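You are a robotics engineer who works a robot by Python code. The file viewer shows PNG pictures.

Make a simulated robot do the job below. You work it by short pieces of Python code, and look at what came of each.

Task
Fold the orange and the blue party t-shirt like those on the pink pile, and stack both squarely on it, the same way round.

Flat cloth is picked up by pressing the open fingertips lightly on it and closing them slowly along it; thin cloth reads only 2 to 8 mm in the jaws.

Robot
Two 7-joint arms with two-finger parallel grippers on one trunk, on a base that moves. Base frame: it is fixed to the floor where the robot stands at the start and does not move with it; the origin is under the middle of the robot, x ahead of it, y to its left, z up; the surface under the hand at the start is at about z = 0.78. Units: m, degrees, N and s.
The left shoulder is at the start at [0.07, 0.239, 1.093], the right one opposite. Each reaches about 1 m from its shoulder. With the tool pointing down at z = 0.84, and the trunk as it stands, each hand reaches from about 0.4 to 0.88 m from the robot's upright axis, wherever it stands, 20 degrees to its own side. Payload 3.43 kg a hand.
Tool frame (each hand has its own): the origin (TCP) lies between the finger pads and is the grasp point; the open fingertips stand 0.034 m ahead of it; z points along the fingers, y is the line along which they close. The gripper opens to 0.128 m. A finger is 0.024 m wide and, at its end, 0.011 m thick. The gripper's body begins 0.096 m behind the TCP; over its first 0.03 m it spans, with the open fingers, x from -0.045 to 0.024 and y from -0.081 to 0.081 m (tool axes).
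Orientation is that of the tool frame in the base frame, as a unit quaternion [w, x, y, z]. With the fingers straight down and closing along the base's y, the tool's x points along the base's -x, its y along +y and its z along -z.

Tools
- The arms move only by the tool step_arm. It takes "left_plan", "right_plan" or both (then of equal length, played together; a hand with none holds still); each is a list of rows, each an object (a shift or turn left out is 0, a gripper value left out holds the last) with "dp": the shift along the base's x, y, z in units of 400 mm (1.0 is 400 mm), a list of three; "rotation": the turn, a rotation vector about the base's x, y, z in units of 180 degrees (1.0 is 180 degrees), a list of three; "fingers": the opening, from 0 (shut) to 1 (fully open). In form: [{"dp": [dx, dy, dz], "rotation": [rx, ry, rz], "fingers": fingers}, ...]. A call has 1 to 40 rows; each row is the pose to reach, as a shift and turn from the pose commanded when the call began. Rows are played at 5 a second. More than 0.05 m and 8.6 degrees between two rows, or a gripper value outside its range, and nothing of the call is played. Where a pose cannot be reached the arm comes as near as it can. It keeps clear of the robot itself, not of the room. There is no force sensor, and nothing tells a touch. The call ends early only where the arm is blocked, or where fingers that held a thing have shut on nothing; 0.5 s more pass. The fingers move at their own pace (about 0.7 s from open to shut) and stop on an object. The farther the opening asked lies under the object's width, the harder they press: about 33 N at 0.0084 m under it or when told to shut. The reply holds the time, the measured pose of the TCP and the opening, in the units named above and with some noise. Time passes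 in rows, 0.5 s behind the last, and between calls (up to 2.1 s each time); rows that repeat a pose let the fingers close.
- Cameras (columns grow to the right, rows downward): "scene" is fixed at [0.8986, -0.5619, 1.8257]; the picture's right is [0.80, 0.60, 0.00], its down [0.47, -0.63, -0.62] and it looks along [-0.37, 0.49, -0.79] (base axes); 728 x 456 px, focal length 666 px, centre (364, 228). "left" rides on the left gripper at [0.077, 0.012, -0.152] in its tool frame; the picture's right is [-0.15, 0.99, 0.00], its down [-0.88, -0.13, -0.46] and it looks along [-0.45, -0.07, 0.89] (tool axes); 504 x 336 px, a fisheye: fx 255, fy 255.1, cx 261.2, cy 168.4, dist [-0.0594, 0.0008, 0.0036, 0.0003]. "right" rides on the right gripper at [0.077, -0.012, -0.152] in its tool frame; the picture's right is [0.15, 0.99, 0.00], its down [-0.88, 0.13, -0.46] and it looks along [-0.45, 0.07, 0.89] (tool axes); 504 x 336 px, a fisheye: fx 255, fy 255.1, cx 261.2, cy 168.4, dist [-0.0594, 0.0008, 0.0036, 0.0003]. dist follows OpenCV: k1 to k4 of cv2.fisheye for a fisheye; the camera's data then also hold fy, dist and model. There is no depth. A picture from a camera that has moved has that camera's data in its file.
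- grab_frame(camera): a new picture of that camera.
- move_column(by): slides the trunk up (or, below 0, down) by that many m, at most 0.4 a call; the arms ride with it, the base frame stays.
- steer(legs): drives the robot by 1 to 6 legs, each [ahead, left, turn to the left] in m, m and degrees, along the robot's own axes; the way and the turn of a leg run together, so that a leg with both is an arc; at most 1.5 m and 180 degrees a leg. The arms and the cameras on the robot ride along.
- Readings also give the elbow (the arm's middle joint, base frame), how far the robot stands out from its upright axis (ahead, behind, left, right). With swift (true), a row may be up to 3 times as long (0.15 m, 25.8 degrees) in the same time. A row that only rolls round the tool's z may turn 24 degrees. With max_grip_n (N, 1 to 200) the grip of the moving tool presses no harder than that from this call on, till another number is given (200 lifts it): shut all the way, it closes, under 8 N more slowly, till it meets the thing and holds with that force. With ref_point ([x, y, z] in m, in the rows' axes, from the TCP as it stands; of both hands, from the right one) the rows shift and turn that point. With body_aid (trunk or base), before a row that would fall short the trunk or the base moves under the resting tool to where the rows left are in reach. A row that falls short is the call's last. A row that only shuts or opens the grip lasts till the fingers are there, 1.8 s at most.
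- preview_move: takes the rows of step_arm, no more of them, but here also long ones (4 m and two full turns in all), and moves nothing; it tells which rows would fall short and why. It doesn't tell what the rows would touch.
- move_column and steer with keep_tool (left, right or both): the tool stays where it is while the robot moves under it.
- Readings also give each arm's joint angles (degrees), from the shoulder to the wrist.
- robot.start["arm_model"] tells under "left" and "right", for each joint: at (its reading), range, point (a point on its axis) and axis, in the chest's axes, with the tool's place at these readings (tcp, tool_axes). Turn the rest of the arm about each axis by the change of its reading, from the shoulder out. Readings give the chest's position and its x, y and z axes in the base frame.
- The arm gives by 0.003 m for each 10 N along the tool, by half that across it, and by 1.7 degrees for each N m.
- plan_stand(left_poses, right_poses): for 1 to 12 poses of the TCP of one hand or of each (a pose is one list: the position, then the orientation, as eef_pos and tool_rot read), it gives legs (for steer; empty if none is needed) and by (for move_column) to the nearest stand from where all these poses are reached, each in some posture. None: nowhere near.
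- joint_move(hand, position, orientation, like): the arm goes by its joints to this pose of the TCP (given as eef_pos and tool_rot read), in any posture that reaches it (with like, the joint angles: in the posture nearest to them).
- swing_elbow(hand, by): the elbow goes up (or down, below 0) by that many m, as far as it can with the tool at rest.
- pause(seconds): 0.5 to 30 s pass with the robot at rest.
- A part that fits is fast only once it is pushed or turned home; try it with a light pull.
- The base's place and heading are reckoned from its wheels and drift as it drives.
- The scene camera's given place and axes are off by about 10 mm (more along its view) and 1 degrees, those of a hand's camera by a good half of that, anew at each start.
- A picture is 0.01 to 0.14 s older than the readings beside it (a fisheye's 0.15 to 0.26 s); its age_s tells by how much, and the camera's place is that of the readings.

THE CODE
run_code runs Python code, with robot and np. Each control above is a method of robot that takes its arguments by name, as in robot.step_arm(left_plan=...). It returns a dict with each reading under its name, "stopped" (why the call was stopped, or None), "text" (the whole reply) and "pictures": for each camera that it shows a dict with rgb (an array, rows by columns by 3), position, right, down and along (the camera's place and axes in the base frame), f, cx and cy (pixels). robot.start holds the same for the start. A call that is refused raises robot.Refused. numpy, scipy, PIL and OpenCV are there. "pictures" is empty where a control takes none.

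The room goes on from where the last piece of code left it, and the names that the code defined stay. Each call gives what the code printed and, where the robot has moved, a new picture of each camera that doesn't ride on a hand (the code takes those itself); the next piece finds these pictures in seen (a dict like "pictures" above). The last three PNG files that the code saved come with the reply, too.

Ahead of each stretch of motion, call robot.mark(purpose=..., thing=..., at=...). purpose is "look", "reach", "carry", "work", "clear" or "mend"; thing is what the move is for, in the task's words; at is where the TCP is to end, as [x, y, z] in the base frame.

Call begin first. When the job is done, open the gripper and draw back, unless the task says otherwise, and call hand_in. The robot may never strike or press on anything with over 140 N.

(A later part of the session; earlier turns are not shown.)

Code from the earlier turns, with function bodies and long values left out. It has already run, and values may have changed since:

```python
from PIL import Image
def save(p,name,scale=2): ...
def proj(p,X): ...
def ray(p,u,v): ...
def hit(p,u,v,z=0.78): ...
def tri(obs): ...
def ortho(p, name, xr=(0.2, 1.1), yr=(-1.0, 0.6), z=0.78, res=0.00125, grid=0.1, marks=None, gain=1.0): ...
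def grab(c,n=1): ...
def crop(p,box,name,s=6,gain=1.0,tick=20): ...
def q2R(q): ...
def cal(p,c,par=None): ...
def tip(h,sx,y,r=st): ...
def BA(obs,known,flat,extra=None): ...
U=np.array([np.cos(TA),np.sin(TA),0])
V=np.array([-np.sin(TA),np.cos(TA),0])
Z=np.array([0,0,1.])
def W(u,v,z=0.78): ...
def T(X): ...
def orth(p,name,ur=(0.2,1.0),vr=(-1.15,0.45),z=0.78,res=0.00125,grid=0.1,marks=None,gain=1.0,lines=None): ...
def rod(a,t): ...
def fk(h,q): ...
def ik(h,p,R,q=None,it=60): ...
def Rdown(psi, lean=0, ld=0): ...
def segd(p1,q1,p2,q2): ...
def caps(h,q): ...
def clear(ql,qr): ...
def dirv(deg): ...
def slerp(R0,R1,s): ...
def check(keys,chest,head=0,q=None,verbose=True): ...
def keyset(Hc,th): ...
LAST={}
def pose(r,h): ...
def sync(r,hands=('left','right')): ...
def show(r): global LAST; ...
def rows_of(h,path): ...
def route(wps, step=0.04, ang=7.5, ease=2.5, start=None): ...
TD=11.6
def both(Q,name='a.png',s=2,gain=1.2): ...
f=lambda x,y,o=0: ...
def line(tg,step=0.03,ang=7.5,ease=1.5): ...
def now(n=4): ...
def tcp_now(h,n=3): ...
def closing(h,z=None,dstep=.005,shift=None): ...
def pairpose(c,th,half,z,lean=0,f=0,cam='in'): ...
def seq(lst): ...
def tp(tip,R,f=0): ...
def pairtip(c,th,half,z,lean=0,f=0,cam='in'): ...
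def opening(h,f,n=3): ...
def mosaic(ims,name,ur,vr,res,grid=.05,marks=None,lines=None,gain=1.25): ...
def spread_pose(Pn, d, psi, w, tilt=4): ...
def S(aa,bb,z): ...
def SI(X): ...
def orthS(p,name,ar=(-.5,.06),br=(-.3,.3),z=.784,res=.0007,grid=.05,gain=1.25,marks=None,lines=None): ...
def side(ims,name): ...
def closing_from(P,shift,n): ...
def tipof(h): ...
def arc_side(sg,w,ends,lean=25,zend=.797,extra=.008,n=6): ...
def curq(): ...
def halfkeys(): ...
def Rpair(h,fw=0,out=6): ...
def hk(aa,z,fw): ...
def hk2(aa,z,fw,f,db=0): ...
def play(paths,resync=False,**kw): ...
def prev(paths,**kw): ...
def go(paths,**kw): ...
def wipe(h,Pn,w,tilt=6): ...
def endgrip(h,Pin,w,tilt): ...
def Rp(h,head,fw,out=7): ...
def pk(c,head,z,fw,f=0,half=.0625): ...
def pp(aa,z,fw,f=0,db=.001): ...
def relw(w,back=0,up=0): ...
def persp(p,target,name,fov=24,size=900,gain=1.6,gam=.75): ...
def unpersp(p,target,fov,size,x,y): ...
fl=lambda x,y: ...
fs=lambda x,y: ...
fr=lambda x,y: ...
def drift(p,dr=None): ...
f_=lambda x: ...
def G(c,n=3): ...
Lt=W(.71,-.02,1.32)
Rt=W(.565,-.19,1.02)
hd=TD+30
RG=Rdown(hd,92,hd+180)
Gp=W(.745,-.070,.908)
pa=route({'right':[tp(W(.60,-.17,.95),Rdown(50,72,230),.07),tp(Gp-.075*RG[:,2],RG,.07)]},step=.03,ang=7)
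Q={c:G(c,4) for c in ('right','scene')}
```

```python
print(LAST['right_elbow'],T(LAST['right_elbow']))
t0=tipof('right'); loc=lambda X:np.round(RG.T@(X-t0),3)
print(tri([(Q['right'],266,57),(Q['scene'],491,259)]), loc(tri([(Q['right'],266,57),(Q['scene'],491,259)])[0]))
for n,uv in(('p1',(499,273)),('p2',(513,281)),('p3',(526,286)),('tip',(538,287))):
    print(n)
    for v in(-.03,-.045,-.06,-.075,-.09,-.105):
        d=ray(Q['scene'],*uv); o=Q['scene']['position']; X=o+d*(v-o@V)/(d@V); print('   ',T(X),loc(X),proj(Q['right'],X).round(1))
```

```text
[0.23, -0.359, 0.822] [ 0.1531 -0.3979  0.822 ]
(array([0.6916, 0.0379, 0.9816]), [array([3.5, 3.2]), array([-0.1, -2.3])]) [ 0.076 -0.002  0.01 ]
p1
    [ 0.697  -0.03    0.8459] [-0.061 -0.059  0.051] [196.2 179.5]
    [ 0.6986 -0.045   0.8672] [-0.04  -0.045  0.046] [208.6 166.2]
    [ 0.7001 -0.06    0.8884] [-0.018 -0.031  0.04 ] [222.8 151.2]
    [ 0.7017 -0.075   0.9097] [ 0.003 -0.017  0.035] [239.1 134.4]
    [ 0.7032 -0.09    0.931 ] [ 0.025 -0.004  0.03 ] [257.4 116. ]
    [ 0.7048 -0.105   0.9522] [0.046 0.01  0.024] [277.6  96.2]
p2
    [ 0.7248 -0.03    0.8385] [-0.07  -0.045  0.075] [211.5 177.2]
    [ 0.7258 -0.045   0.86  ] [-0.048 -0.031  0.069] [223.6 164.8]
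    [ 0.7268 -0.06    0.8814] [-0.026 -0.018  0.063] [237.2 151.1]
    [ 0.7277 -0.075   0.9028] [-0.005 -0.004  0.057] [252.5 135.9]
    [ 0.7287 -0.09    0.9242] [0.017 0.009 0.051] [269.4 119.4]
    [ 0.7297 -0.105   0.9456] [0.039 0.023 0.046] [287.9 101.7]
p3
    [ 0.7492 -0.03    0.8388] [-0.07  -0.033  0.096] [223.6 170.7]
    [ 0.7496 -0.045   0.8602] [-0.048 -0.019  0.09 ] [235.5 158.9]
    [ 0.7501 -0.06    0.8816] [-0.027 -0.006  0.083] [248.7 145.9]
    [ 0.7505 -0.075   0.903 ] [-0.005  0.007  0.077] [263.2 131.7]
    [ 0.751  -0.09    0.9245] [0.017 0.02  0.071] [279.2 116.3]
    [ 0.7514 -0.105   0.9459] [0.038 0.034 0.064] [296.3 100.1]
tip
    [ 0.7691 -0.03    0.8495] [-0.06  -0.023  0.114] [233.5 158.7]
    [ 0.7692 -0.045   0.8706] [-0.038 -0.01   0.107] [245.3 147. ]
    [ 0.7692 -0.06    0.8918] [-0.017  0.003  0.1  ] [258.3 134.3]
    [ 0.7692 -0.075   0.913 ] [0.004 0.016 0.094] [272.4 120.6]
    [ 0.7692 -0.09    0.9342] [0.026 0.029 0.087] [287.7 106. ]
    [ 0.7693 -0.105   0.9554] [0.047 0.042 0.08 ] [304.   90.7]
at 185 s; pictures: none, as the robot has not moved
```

```python
r=robot.swing_elbow(hand='right',by=0.14); show(r); print(T(r['right_elbow'])); sync(r,['right'])
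Gp=t0+RG@np.array([.011,-.002,.073])
pa=route({'right':[tp(Gp,RG,.055)]},step=.02,ease=1.5)
pa['right']+=[tp(Gp,RG,w) for w in(.04,.025,.012,0,0)]
r=go(pa); print(T(r['right_elbow']))
Q={c:G(c,2) for c in ('right','scene')}
crop(Q['right'],(150,0,380,240),'a.png',4,1.8,20)
crop(Q['scene'],(420,160,605,330),'b.png',5,2.0,10)
```

```text
t 185.2 stopped None base [0.0373, -0.0217, 1.4] chest z 1.2232
  left uvz [ 0.701  -0.0203  1.3534] err [-0.0003  0.001   0.0006] 0.5deg grip 0.0024 [131.0, 20.3, -101.8, 75.1, -68.1, 98.4, 102.7]
  right uvz [ 0.6507 -0.1238  0.9045] err [0.     0.0007 0.0003] 0.6deg grip 0.0684 [12.2, 16.4, -35.8, 108.6, -161.3, 15.6, 2.0]
[ 0.1531 -0.3979  0.822 ]
11 rows: every row is in reach
t 198.7 stopped None base [0.0373, -0.0217, 1.4] chest z 1.2232
  left uvz [ 0.7011 -0.0199  1.3534] err [-0.0002  0.0014  0.0006] 0.5deg grip 0.0024 [131.1, 20.3, -101.7, 75.2, -68.0, 98.4, 102.8]
  right uvz [ 0.7127 -0.0862  0.917 ] err [ 0.0002  0.0003 -0.0007] 0.1deg grip 0.003 [16.7, 5.4, -31.0, 99.4, -146.5, 19.3, -18.4]
[ 0.2025 -0.3264  0.822 ]
at 199 s; pictures: scene, a.png, b.png
```

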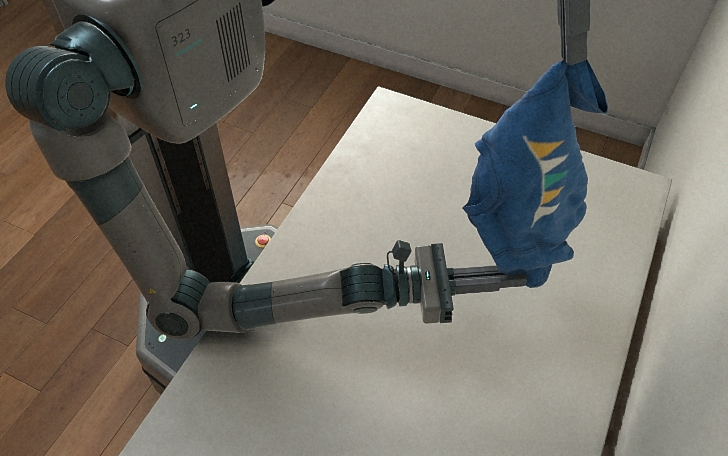

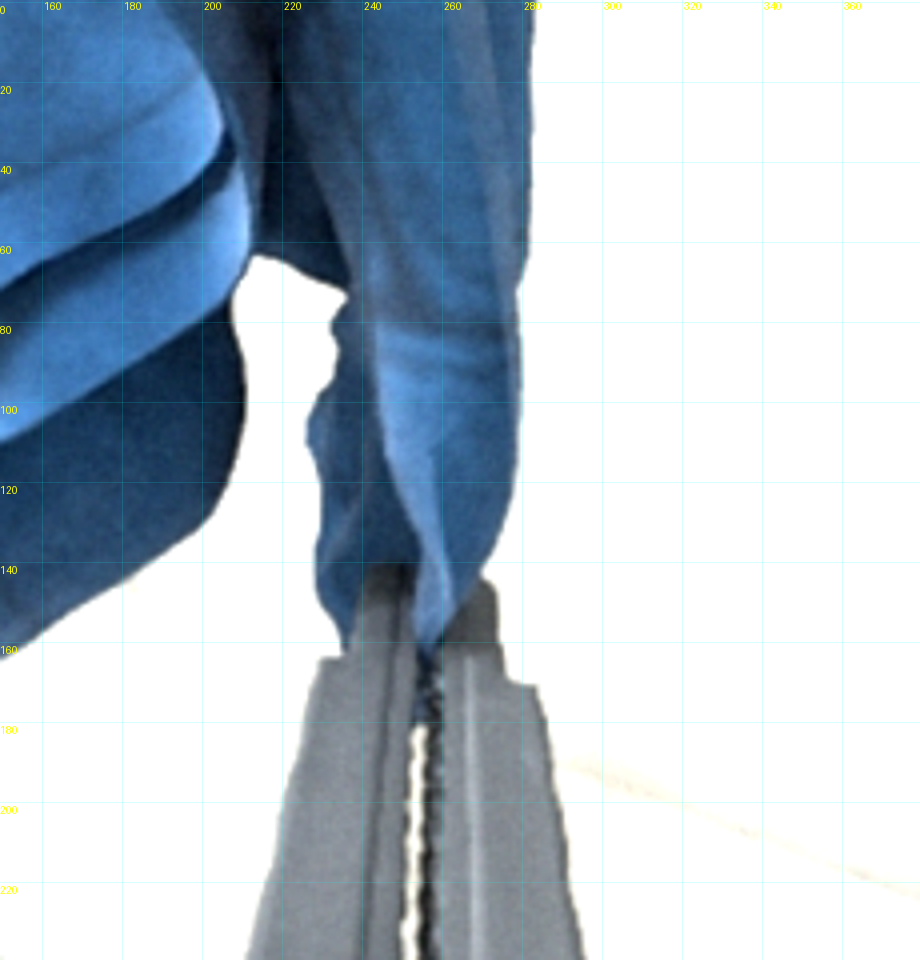

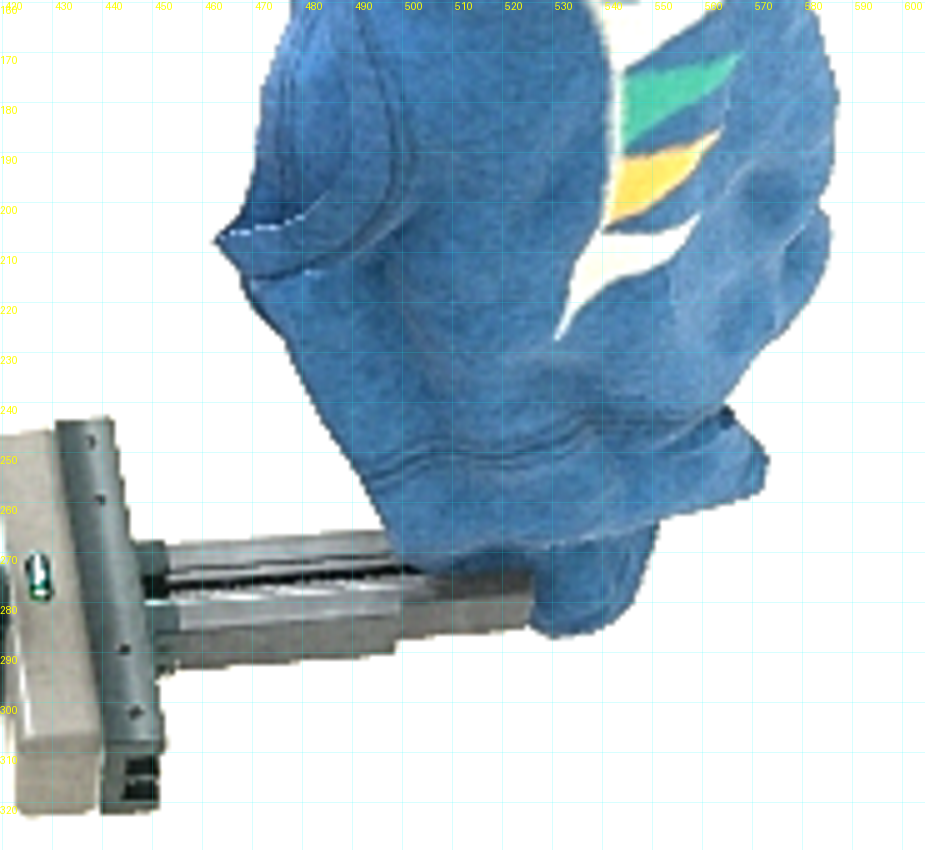

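```python
def lean2(psi,fw,sd):
    # fw: body leans toward the camera side; sd: body leans to the right of that heading
    return rod(np.cross(Z,dirv(psi-90)),np.radians(sd))@Rdown(psi,fw,psi)
B=np.array([*LAST['robot x, y, heading'][:2],0])
print(tipof('left')-B,tipof('right')-B)
wl=[tp(B+[.675,.15,1.33],lean2(48,-15,3)),tp(B+[.72,.15,1.31],lean2(38,-18,6)),tp(B+[.77,.145,1.275],lean2(25,-22,8)),tp(B+[.795,.14,1.25],lean2(13,-25,10))]
wr=[tp(B+[.60,.06,.965],lean2(40,-72,0)),tp(B+[.49,.04,1.03],lean2(34,-45,6)),tp(B+[.40,.035,1.14],lean2(24,-22,14)),tp(B+[.36,.04,1.25],lean2(13,-8,20))]
pa=route({'left':wl,'right':wr},step=.035,ang=7)
tp_=lambda P:P[0]+.034*P[1][:,2]
print(np.round([np.linalg.norm(tp_(l)-tp_(r_)) for l,r_ in zip(pa['left'],pa['right'])],3))
check([(str(i),l[:2],r_[:2]) for i,(l,r_) in enumerate(zip(wl,wr))],np.array(LAST['chest position']),1.4,curq())
prev(pa)
```

```text
[0.6622 0.1449 1.32  ] [0.7034 0.1028 0.9189]
[0.404 0.4   0.395 0.389 0.383 0.379 0.377 0.376 0.378 0.382 0.387 0.396 0.406 0.416 0.427 0.437 0.443 0.446]
0          [0. 0.] [0.317 0.12 ] [ 129   11 -105   60  -69  108   90] [  11    0  -23  130 -162   69   -7]
1          [0.    0.013] [0.252 0.153] [ 126    8 -106   53  -74  105   75] [  52   13  -49  142 -140  113   55]
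2          [0. 0.] [0.148 0.139] [ 122    7 -107   52  -80   98   62] [ 83  11 -48 138 -90 113  99]
3          [0. 0.] [0.14  0.166] [ 121    9 -107   58  -84   91   54] [ 95   8 -40 124 -69 112 112]
18 rows: right hand would fall short: row 6, 7, 9, 10, 11 (row 6: joint 5 at its end (1 is at the shoulder); short by 0.012 m and 2.0 degrees; another posture of the arm reaches the last pose; with body_aid the robot looks for a place from which the rows are in reach)
at 199 s; pictures: scene
```

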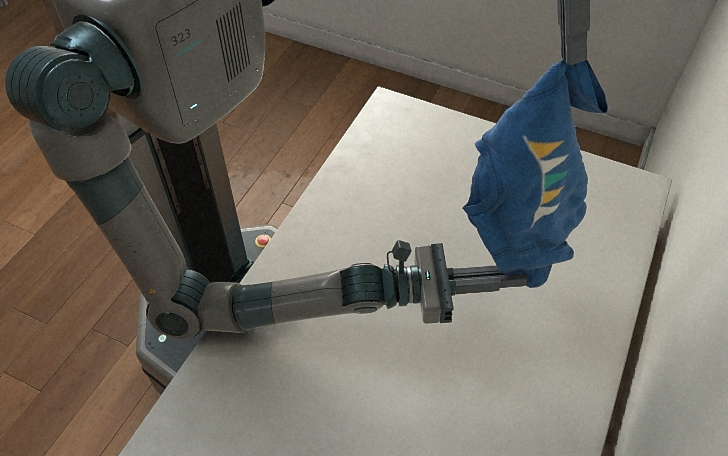

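```python
cands={
'A':[tp(B+[.64,.07,.965],lean2(48,-62,0)),tp(B+[.54,.02,1.03],lean2(45,-28,5)),tp(B+[.42,.01,1.14],lean2(28,-8,12)),tp(B+[.36,.03,1.25],lean2(15,-2,22))],
'B':[tp(B+[.62,.04,.98],lean2(52,-55,0)),tp(B+[.51,-.02,1.04],lean2(45,-25,0)),tp(B+[.41,-.02,1.14],lean2(28,-5,12)),tp(B+[.36,.02,1.25],lean2(15,0,25))],
'C':[tp(B+[.65,.06,.97],lean2(45,-60,10)),tp(B+[.54,.02,1.03],lean2(38,-30,15)),tp(B+[.42,.01,1.14],lean2(25,-8,20)),tp(B+[.36,.03,1.25],lean2(15,0,25))]}
PA={}
for k,wr in cands.items():
    PA[k]=route({'left':wl,'right':wr},step=.035,ang=7); print(k,np.round([np.linalg.norm(tp_(l)-tp_(r_)) for l,r_ in zip(PA[k]['left'],PA[k]['right'])],3)); prev(PA[k])
    check([(str(i),l[:2],r_[:2]) for i,(l,r_) in enumerate(zip(wl,wr))],np.array(LAST['chest position']),1.4,curq())
```

```text
A [0.404 0.401 0.395 0.388 0.38  0.373 0.367 0.362 0.359 0.357 0.357 0.361 0.369 0.382 0.396 0.41  0.424 0.436 0.444 0.449]
20 rows: every row is in reach
0          [0. 0.] [0.257 0.177] [ 129   11 -105   60  -69  108   90] [  26    6  -26  121 -150   77   -3]
1          [0. 0.] [0.203 0.255] [ 126    8 -106   53  -74  105   75] [  58   15  -42  125 -118  113   39]
2          [0. 0.] [0.156 0.199] [ 122    7 -107   52  -80   98   62] [ 83  15 -49 125 -79 113  84]
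3          [0. 0.] [0.149 0.181] [ 121    9 -107   58  -84   91   54] [ 94  12 -41 121 -65 108 106]
B [0.404 0.401 0.395 0.388 0.381 0.375 0.37  0.369 0.371 0.376 0.381 0.385 0.393 0.403 0.416 0.426 0.436 0.444 0.449 0.451]
20 rows: every row is in reach
0          [0. 0.] [0.249 0.2  ] [ 129   11 -105   60  -69  108   90] [  32   11  -26  123 -141   88    0]
1          [0. 0.] [0.234 0.226] [ 126    8 -106   53  -74  105   75] [  65   22  -49  132 -110  113   47]
2          [0. 0.] [0.176 0.195] [ 122    7 -107   52  -80   98   62] [ 83  18 -48 126 -74 113  84]
3          [0. 0.] [0.158 0.187] [ 121    9 -107   58  -84   91   54] [ 93  15 -41 122 -63 105 103]
C [0.405 0.402 0.397 0.39  0.382 0.373 0.366 0.359 0.356 0.357 0.358 0.362 0.371 0.383 0.397 0.411 0.424 0.436 0.445 0.449]
20 rows: every row is in reach
0          [0. 0.] [0.255 0.185] [ 129   11 -105   60  -69  108   90] [  28    6  -23  118 -145   81    4]
1          [0. 0.] [0.218 0.249] [ 126    8 -106   53  -74  105   75] [  52   14  -34  126 -119  113   43]
2          [0. 0.] [0.177 0.209] [ 122    7 -107   52  -80   98   62] [ 77  15 -41 126 -80 113  86]
3          [0. 0.] [0.15  0.188] [ 121    9 -107   58  -84   91   54] [ 90  10 -37 121 -65 110 106]
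at 199 s; pictures: scene
```

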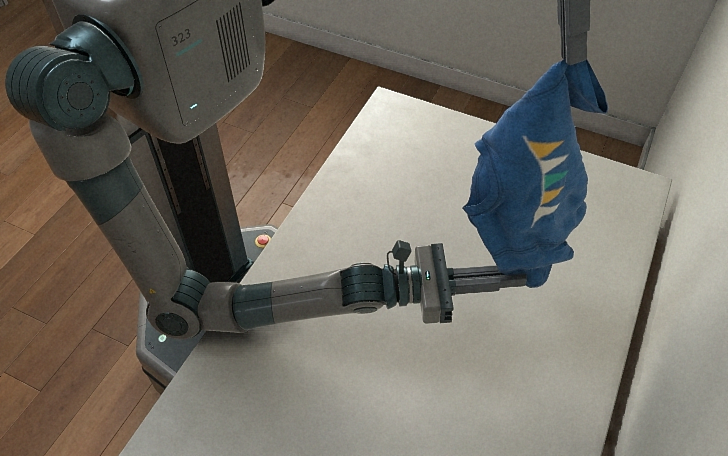

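```python
def elbows(path,h,n=8):
    ch=np.array(LAST['chest position']); Rb=rod(Z,np.radians(LAST['robot x, y, heading'][2])); q=curq()[h]; out=[]
    for p,R,f in path[:n]:
        q,e=ik(h,Rb.T@(p-ch),Rb.T@R,q); out.append(T(Rb@fk(h,q)[2][3]+ch))
    return np.array(out)
E=elbows(PA['B']['right'],'right'); print(E)
clr=np.hypot(np.maximum(.255-E[:,0],0),E[:,2]-.78); print(clr)
if clr.min()>.06:
    robot.mark(purpose='work',thing='blue t-shirt, spread by the sleeves',at=(B+[.36,.02,1.28]).tolist())
    r=go(PA['B'])
    Q={c:G(c,2) for c in ('left','right','scene')}; both(Q,s=1.6)
    persp(Q['scene'],W(.6,-.08,1.08),'b.png',fov=20,size=1200,gain=2.0,gam=.75)
```

```text
[[ 0.2056 -0.329   0.8231]
 [ 0.2077 -0.3321  0.8243]
 [ 0.2159 -0.3407  0.8287]
 [ 0.2316 -0.355   0.838 ]
 [ 0.2524 -0.3707  0.8516]
 [ 0.2765 -0.3851  0.8691]
 [ 0.3017 -0.3947  0.8891]
 [ 0.3255 -0.3972  0.9085]]
[0.0655 0.0648 0.0625 0.0625 0.0716 0.0891 0.1091 0.1285]
20 rows: every row is in reach
t 203.2 stopped None base [0.0373, -0.0217, 1.4] chest z 1.2232
  left uvz [ 0.8239 -0.0572  1.2812] err [-0.0009 -0.0001  0.0009] 0.4deg grip 0.0024 [123.3, 8.8, -111.4, 59.1, -80.5, 89.0, 54.3]
  right uvz [ 0.3908 -0.0973  1.2815] err [ 0.0011 -0.0014  0.0007] 0.2deg grip 0.003 [101.3, 22.3, -51.8, 121.7, -59.0, 93.2, 97.3]
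at 205 s; pictures: scene, a.png, b.png
```

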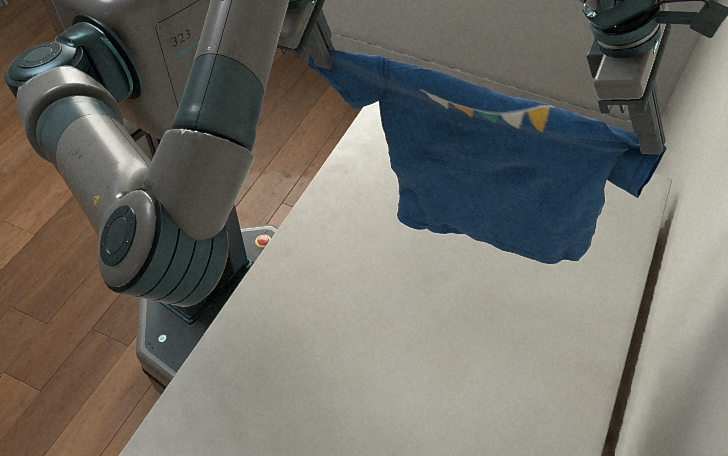

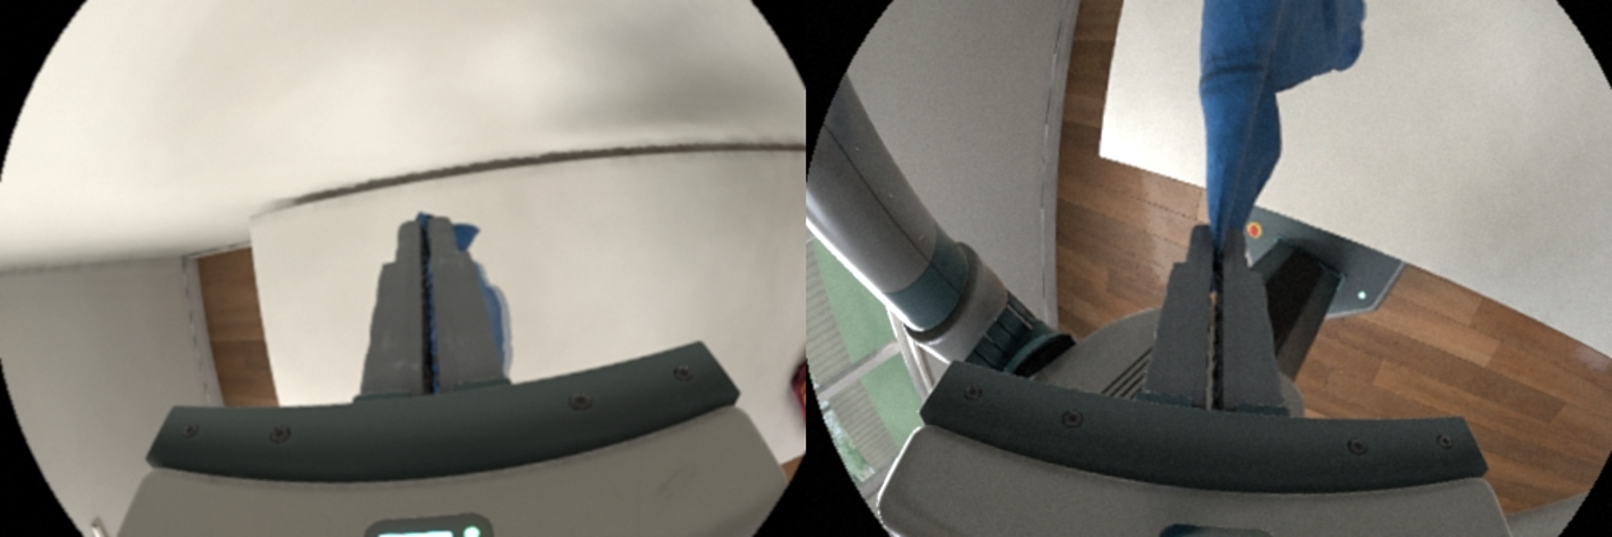

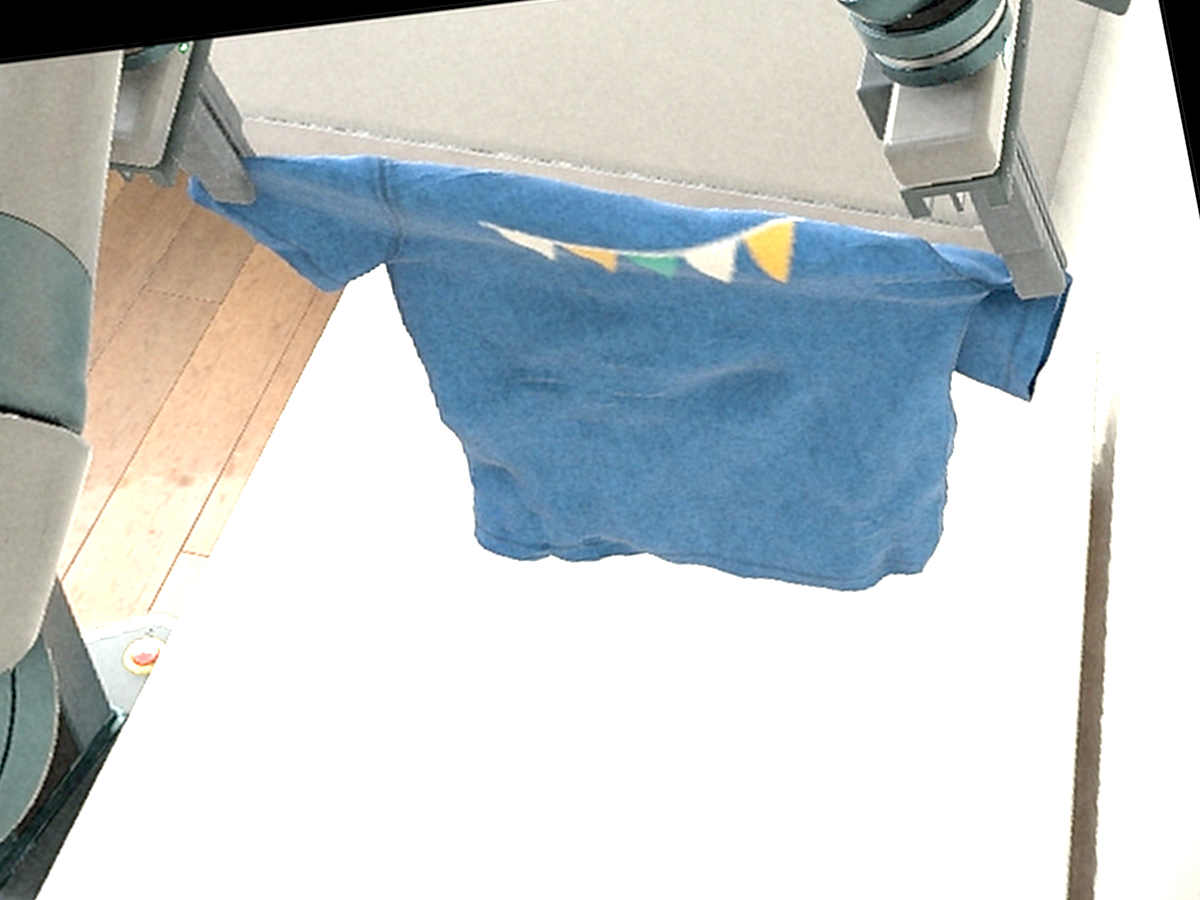

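```python
Q={c:G(c,3) for c in ('left','right','scene')}
tl,tr=tipof('left'),tipof('right'); e=(tl-tr)/np.linalg.norm(tl-tr); nn=np.cross(e,Z)
def onpl(uv,off=0):
    d=ray(Q['scene'],*uv); o=Q['scene']['position']; return o+d*((tr+off*nn-o)@nn)/(d@nn)
crop(Q['scene'],(290,30,690,290),'a.png',3,2.0,20)
print(T(tl),T(tr))
for n,uv in(('pitR',(380,100)),('pitL',(608,181)),('hemR',(399,221)),('hemL',(588,254)),('hem mid',(490,244)),('cuffR',(357,108)),('cuffL',(640,197)),('tipR',(308,60)),('tipL',(665,150)),('e1',(421,91)),('e2',(550,106))):
    X=onpl(uv); print(n,round((X-tr)@e,3),round(X[2],3))
```

```text
[ 0.8391 -0.0515  1.25  ] [ 0.3888 -0.0816  1.25  ]
pitR 0.083 1.204
pitL 0.416 1.174
hemR 0.125 0.943
hemL 0.432 1.012
hem mid 0.285 0.96
cuffR 0.047 1.176
cuffL 0.462 1.162
tipR -0.028 1.241
tipL 0.463 1.252
e1 0.143 1.24
e2 0.314 1.273
at 205 s; pictures: a.png
```

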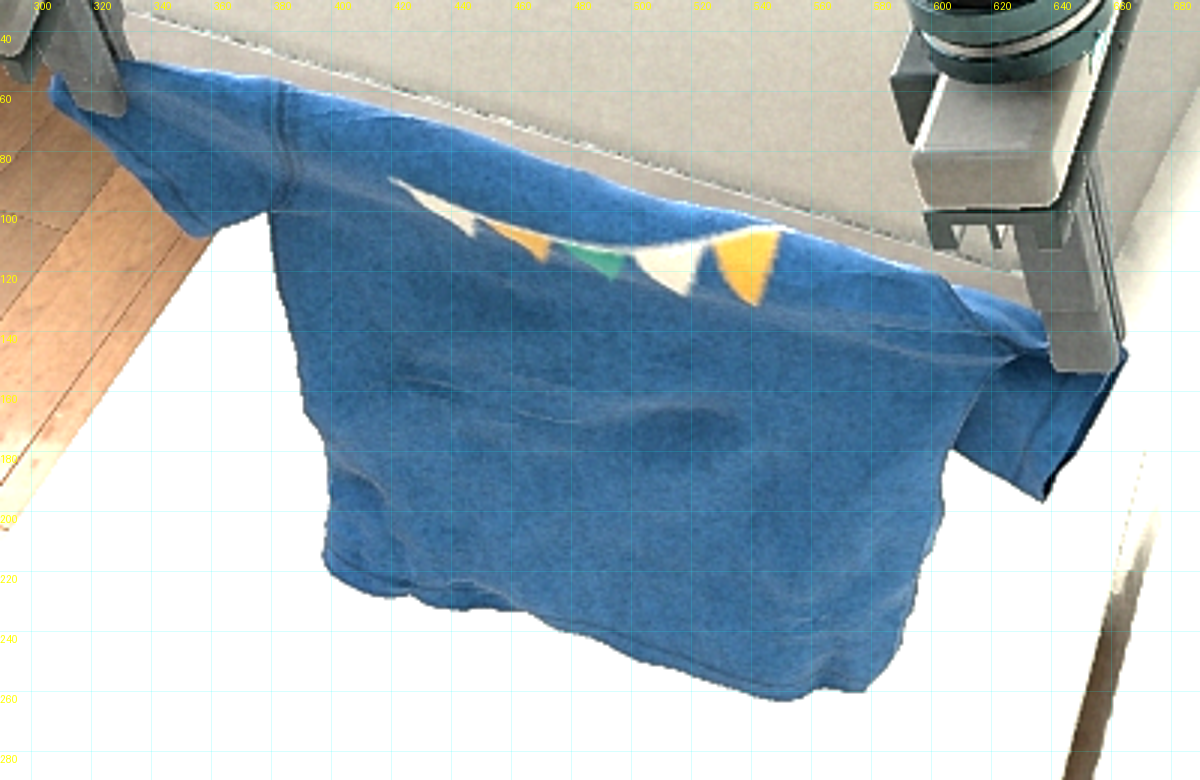

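```python
ph=-3.; e=dirv(TD+ph); ld=dirv(TD+ph-90); C0=W(.592,.12,0); hw=.221
def bl(s,z,sdl,sdr,fwl=-25,fwr=0,f=0):
    c=C0+s*ld+Z*z
    return {'left':tp(c+hw*e,lean2(TD+ph,fwl,sdl),f),'right':tp(c-hw*e,lean2(TD+ph,fwr,sdr),f)}
keys=[bl(.08,1.21,10,28),bl(0,1.135,10,30),bl(.05,1.085,10,28),bl(.15,1.03,12,25)]
check([(str(i),k['left'][:2],k['right'][:2]) for i,k in enumerate(keys)],np.array(LAST['chest position']),1.4,curq())
pa=route(seq(keys),step=.028,ang=6); prev(pa)
```

```text
0          [0. 0.] [0.107 0.131] [ 125   23 -113   81  -84   83   58] [103   8 -61 124 -73  82 116]
1          [0. 0.] [0.066 0.12 ] [ 122   34 -117   92  -91   77   60] [ 97  -1 -71 123 -88  75 120]
2          [0. 0.] [0.094 0.121] [ 117   28 -118   92  -93   75   66] [ 93   5 -74 130 -91  75 120]
3          [0. 0.] [0.153 0.133] [ 111   15 -118   85  -95   74   73] [ 88  18 -78 140 -93  76 116]
19 rows: every row is in reach
at 205 s; pictures: scene
```

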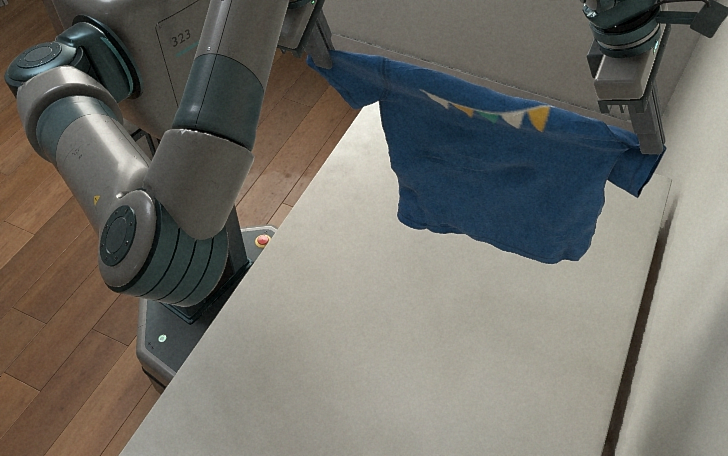

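```python
robot.mark(purpose='work',thing='blue t-shirt, lay face down',at=W(.79,-.33,.83).tolist())
r=go(pa)
Q={c:G(c,3) for c in ('left','right','scene')}; both(Q,s=1.6)
side([Image.fromarray(orth(Q[h],None,ur=(.25,.98),vr=(-.2,.4),res=.001,gain=1.5)) for h in('left','right')],'b.png')
```

```text
19 rows: every row is in reach
t 209.9 stopped None base [0.0373, -0.0217, 1.4] chest z 1.2227
  left uvz [ 0.7903 -0.0473  1.0607] err [ 0.0002 -0.0003  0.0006] 0.3deg grip 0.0024 [111.5, 16.0, -116.9, 85.7, -95.3, 75.3, 74.0]
  right uvz [ 0.3634 -0.0338  1.0613] err [ 0.0007 -0.0012  0.0005] 0.3deg grip 0.003 [89.0, 18.0, -77.6, 140.7, -92.5, 76.0, 116.8]
at 210 s; pictures: scene, a.png, b.png
```

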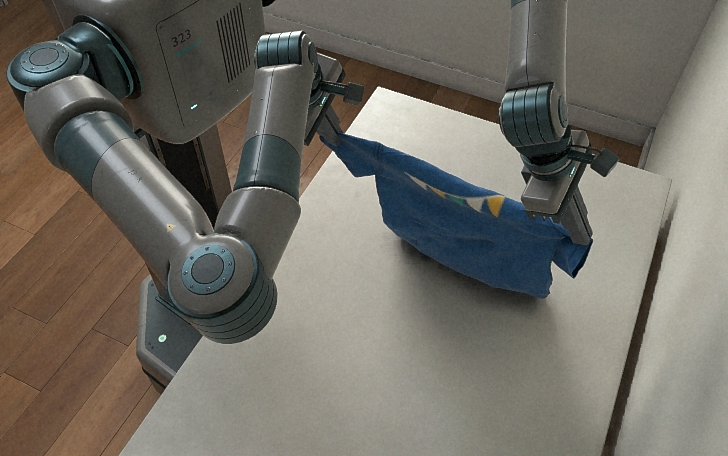

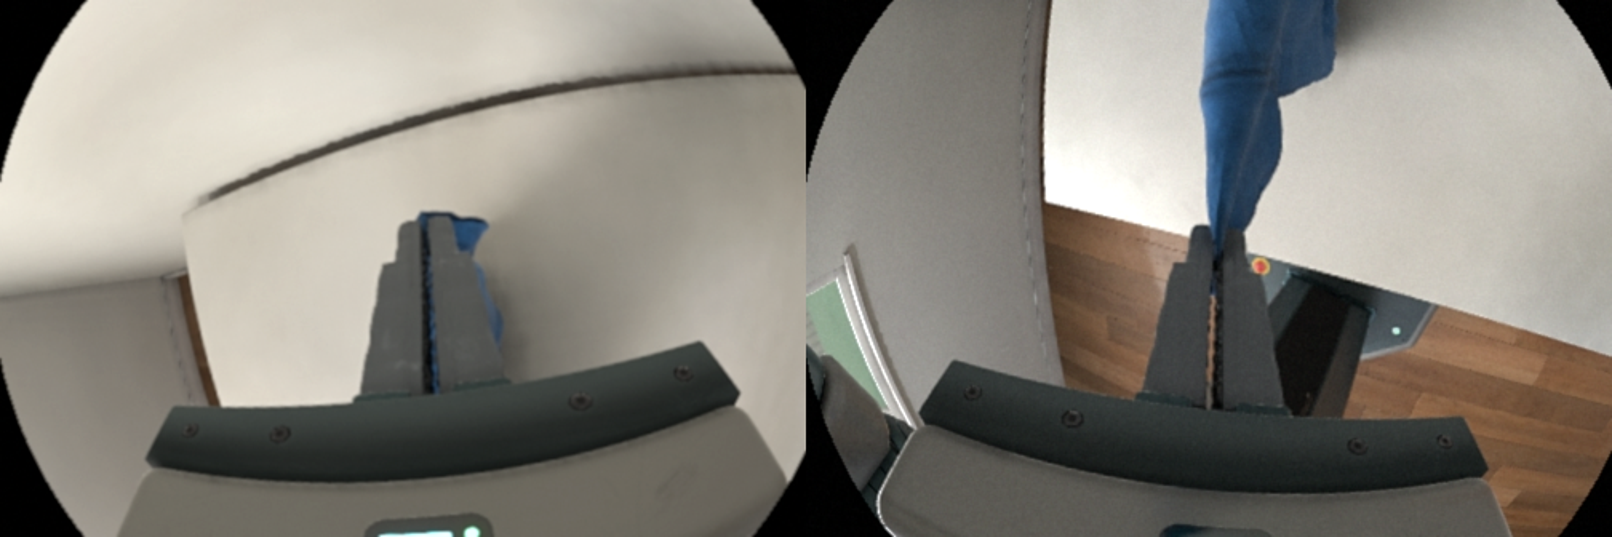

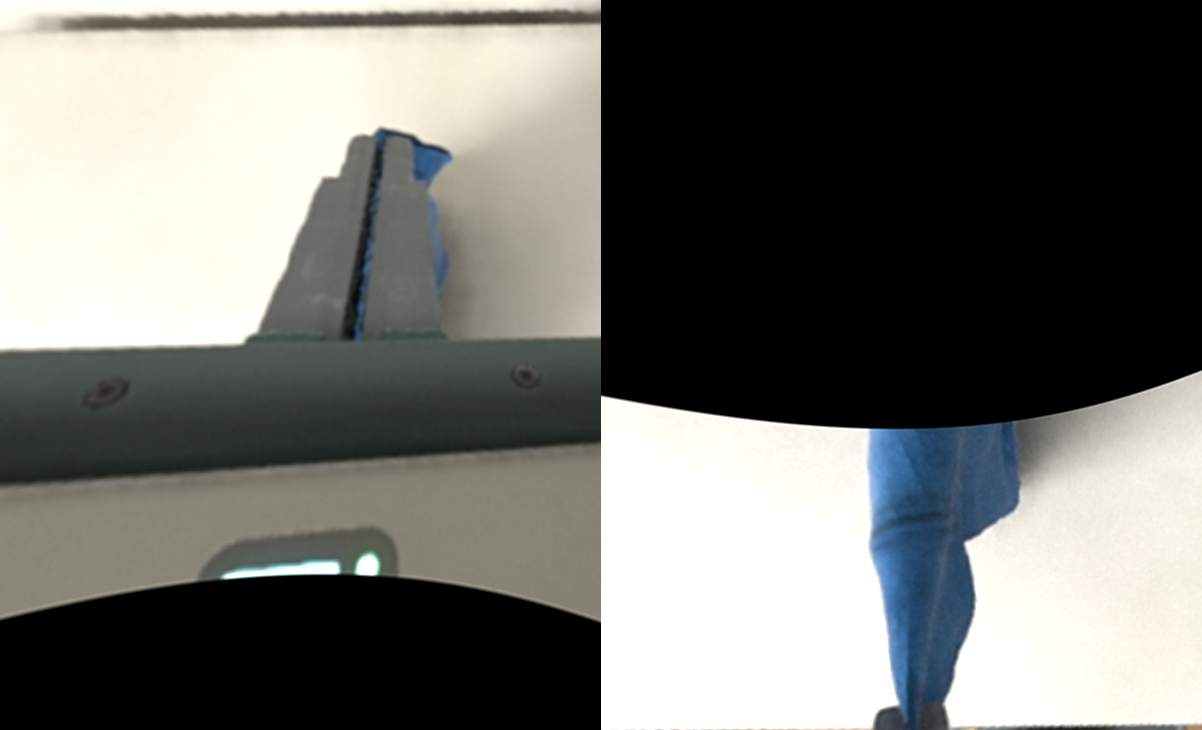

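```python
hb=np.radians(LAST['robot x, y, heading'][2]); mv=.11*ld+.025*U; mv=rod(Z,-hb)@mv
r=robot.steer(legs=[[float(mv[0]),float(mv[1]),0]]); sync(r); show(r)
keys=[bl(.33,.935,18,28),bl(.41,.85,26,34),bl(.455,.80,32,40)]
check([(str(i),k['left'][:2],k['right'][:2]) for i,k in enumerate(keys)],np.array(LAST['chest position']),LAST['robot x, y, heading'][2],curq())
pa=route(seq(keys),step=.025,ang=6); r=go(pa)
Q={c:G(c,3) for c in ('left','right','scene')}; both(Q,s=1.6)
orth(Q['scene'],'b.png',ur=(.25,.98),vr=(-.6,.25),res=.0008,gain=1.7,grid=.05,z=.785);
```

```text
t 211.9 stopped None base [0.0792, -0.1239, 1.5] chest z 1.2227
  left uvz [ 0.8102 -0.1583  1.06  ] err [0. 0. 0.] 0.0deg grip 0.0024 [111.5, 15.8, -117.1, 85.6, -95.4, 75.5, 74.0]
  right uvz [ 0.3834 -0.1458  1.0611] err [0. 0. 0.] 0.0deg grip 0.003 [89.0, 18.0, -77.6, 140.7, -92.5, 75.9, 116.7]
0          [0.    0.034] [0.136 0.149] [ 103    3 -121   79  -99   76   81] [  89   32 -101  142 -102   56  104]
1          [0.    0.015] [0.15  0.144] [  90  -15 -125   52  -99   80   73] [  89   49 -125  142 -120   35   91]
2          [0.023 0.   ] [0.145 0.152] [  72  -21  -97   32 -135   90   60] [  87   57 -135  137 -119   22   75]
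16 rows: left hand would fall short: row 15, 16 (row 15: joint 2 at its end (1 is at the shoulder); short by 0.012 m and 1.0 degrees; the last pose is in reach with the trunk moved by -0.2 m; with body_aid the robot looks for a place from which the rows are in reach)
right hand would fall short: row 4, 5, 6, 7, 8, 9, 10, 11, 12, 13, 14, 15, 16 (row 4: joint 4 at its end (1 is at the shoulder); short by 0.024 m and 1.0 degrees; another posture of the arm reaches the last pose; with body_aid the robot looks for a place from which the rows are in reach)
Traceback (most recent call last):
  File "code67", line 6, in <module>
    pa=route(seq(keys),step=.025,ang=6); r=go(pa)
                                           ~~^^^^
  File "code38", line 19, in go
    if not prev(paths): raise RuntimeError('not in reach')
                        ^^^^^^^^^^^^^^^^^^^^^^^^^^^^^^^^^^
RuntimeError: not in reach
at 212 s; pictures: scene
```

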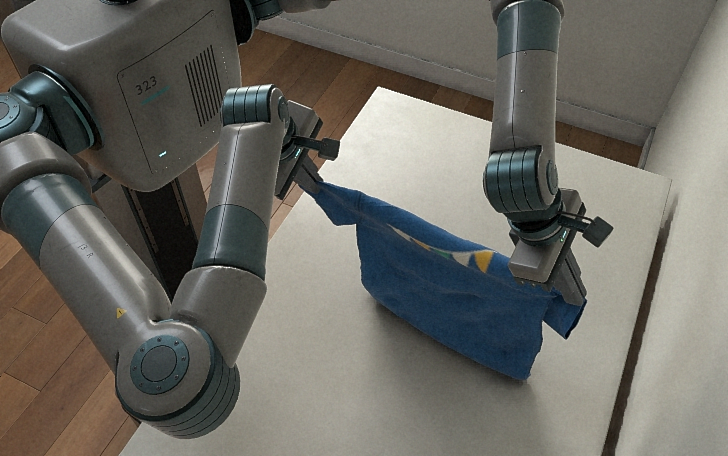

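```python
C0=W(.612,.12,0)
for fwr,sdl,fwl in((14,22,-28),(18,18,-30),(22,15,-32)):
    keys=[bl(.33,.935,14,24,-25,fwr),bl(.405,.85,sdl-3,30,fwl,fwr),bl(.445,.80,sdl,36,fwl,fwr-4)]
    pa=route(seq(keys),step=.025,ang=6)
    if prev(pa): break
r=go(pa)
Q={c:G(c,3) for c in ('left','right','scene')}; both(Q,s=1.6)
orth(Q['scene'],'b.png',ur=(.25,.98),vr=(-.6,.25),res=.0008,gain=1.7,grid=.05,z=.785);
```

```text
15 rows: every row is in reach
15 rows: every row is in reach
t 218.0 stopped None base [0.0792, -0.1238, 1.6] chest z 1.2233
  left uvz [ 0.7921 -0.3456  0.8276] err [-0.0008  0.0007 -0.0002] 0.4deg grip 0.0024 [81.6, -17.3, -118.9, 41.3, -110.9, 76.1, 71.3]
  right uvz [ 0.3726 -0.332   0.8273] err [-0.0003  0.0008  0.0002] 0.2deg grip 0.003 [56.1, 56.0, -87.3, 130.2, -94.5, 55.5, 55.5]
at 218 s; pictures: scene, a.png, b.png
```

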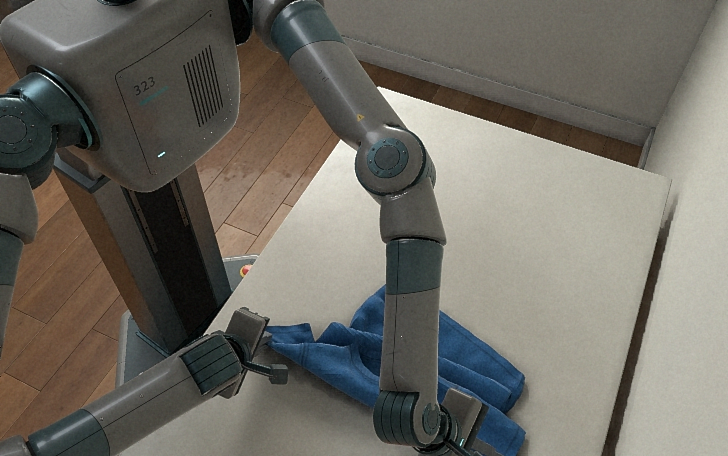

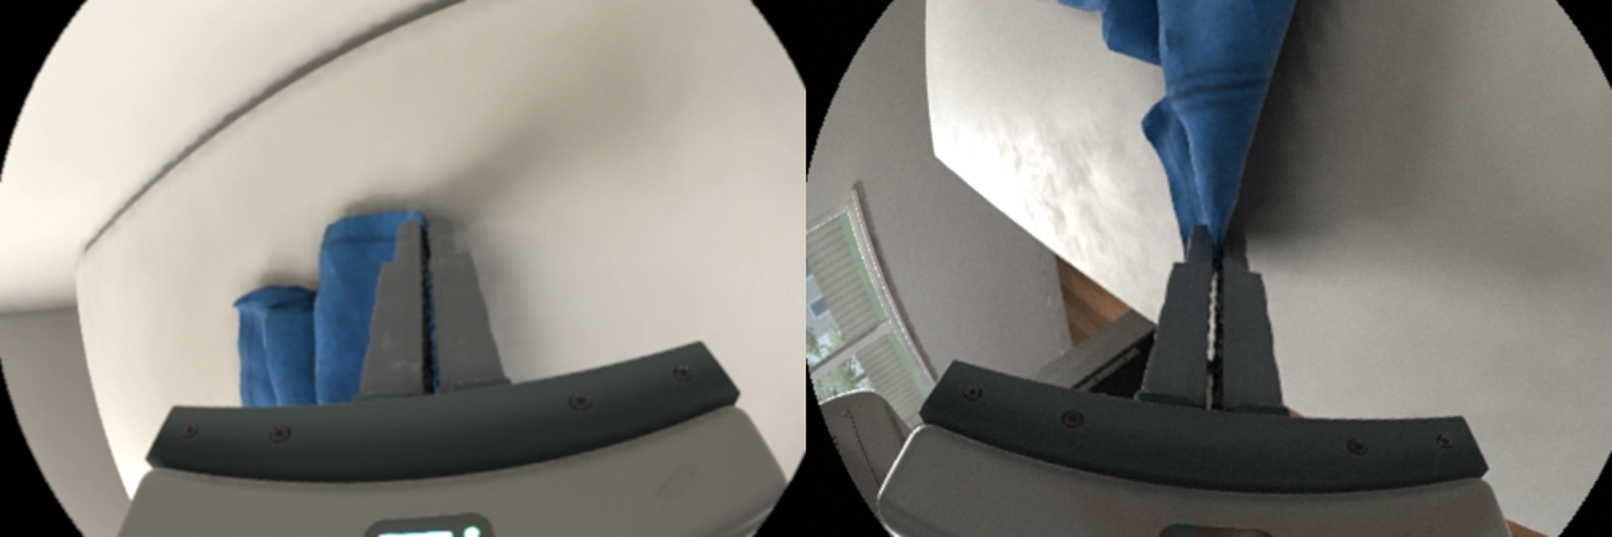

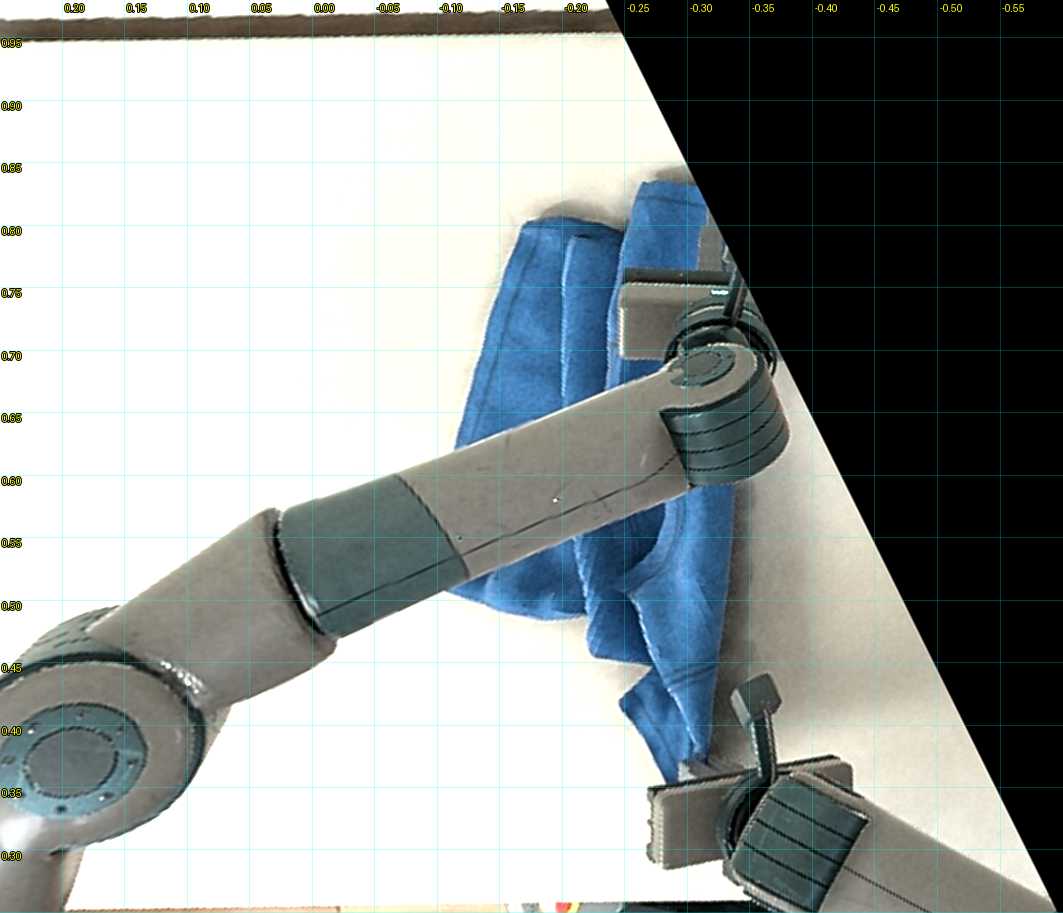

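```python
robot.mark(purpose='clear',thing='blue t-shirt',at=W(.66,-.05,.98).tolist())
p1=[bl(.448,.803,22,36,-28,10,.012),bl(.455,.808,21,35,-28,10,.028)]
c1=bl(.47,.835,16,30,-26,10,.03)
pa=route({'left':[c1['left'],tp(W(.75,-.25,.92),Rdown(TD,12,190),.06),tp(W(.68,-.04,.95),Rdown(TD),.09)],
          'right':[c1['right'],tp(W(.45,-.37,.91),Rdown(TD,12,-70),.06),tp(W(.58,-.37,.95),Rdown(TD),.09)]},step=.04,ang=7.5,start=p1[-1])
pa={h:[k[h] for k in p1]+pa[h] for h in pa}
r=go(pa)
Q={c:G(c,4) for c in ('left','right','scene')}; both(Q,s=1.6,gain=1.5)
orth(Q['scene'],'b.png',ur=(.25,.98),vr=(-.6,.25),res=.0008,gain=1.7,grid=.05,z=.785);
side([Image.fromarray(orth(Q[h],None,ur=(.25,.92),vr=(-.5,.1),res=.0008,gain=1.7,z=.785)) for h in('left','right')],'c.png')
```

```text
15 rows: every row is in reach
t 222.4 stopped None base [0.0792, -0.1238, 1.6] chest z 1.2225
  left uvz [ 0.6792 -0.0377  0.9848] err [-0.0008  0.0023  0.0008] 0.2deg grip 0.0888 [98.0, 40.6, -101.3, 104.9, -86.0, 82.4, 73.5]
  right uvz [ 0.5795 -0.3679  0.9835] err [-0.0005  0.0021 -0.0005] 0.2deg grip 0.0882 [86.9, 34.0, -85.9, 110.6, -91.7, 93.1, 66.3]
at 222 s; pictures: scene, a.png, b.png, c.png
```

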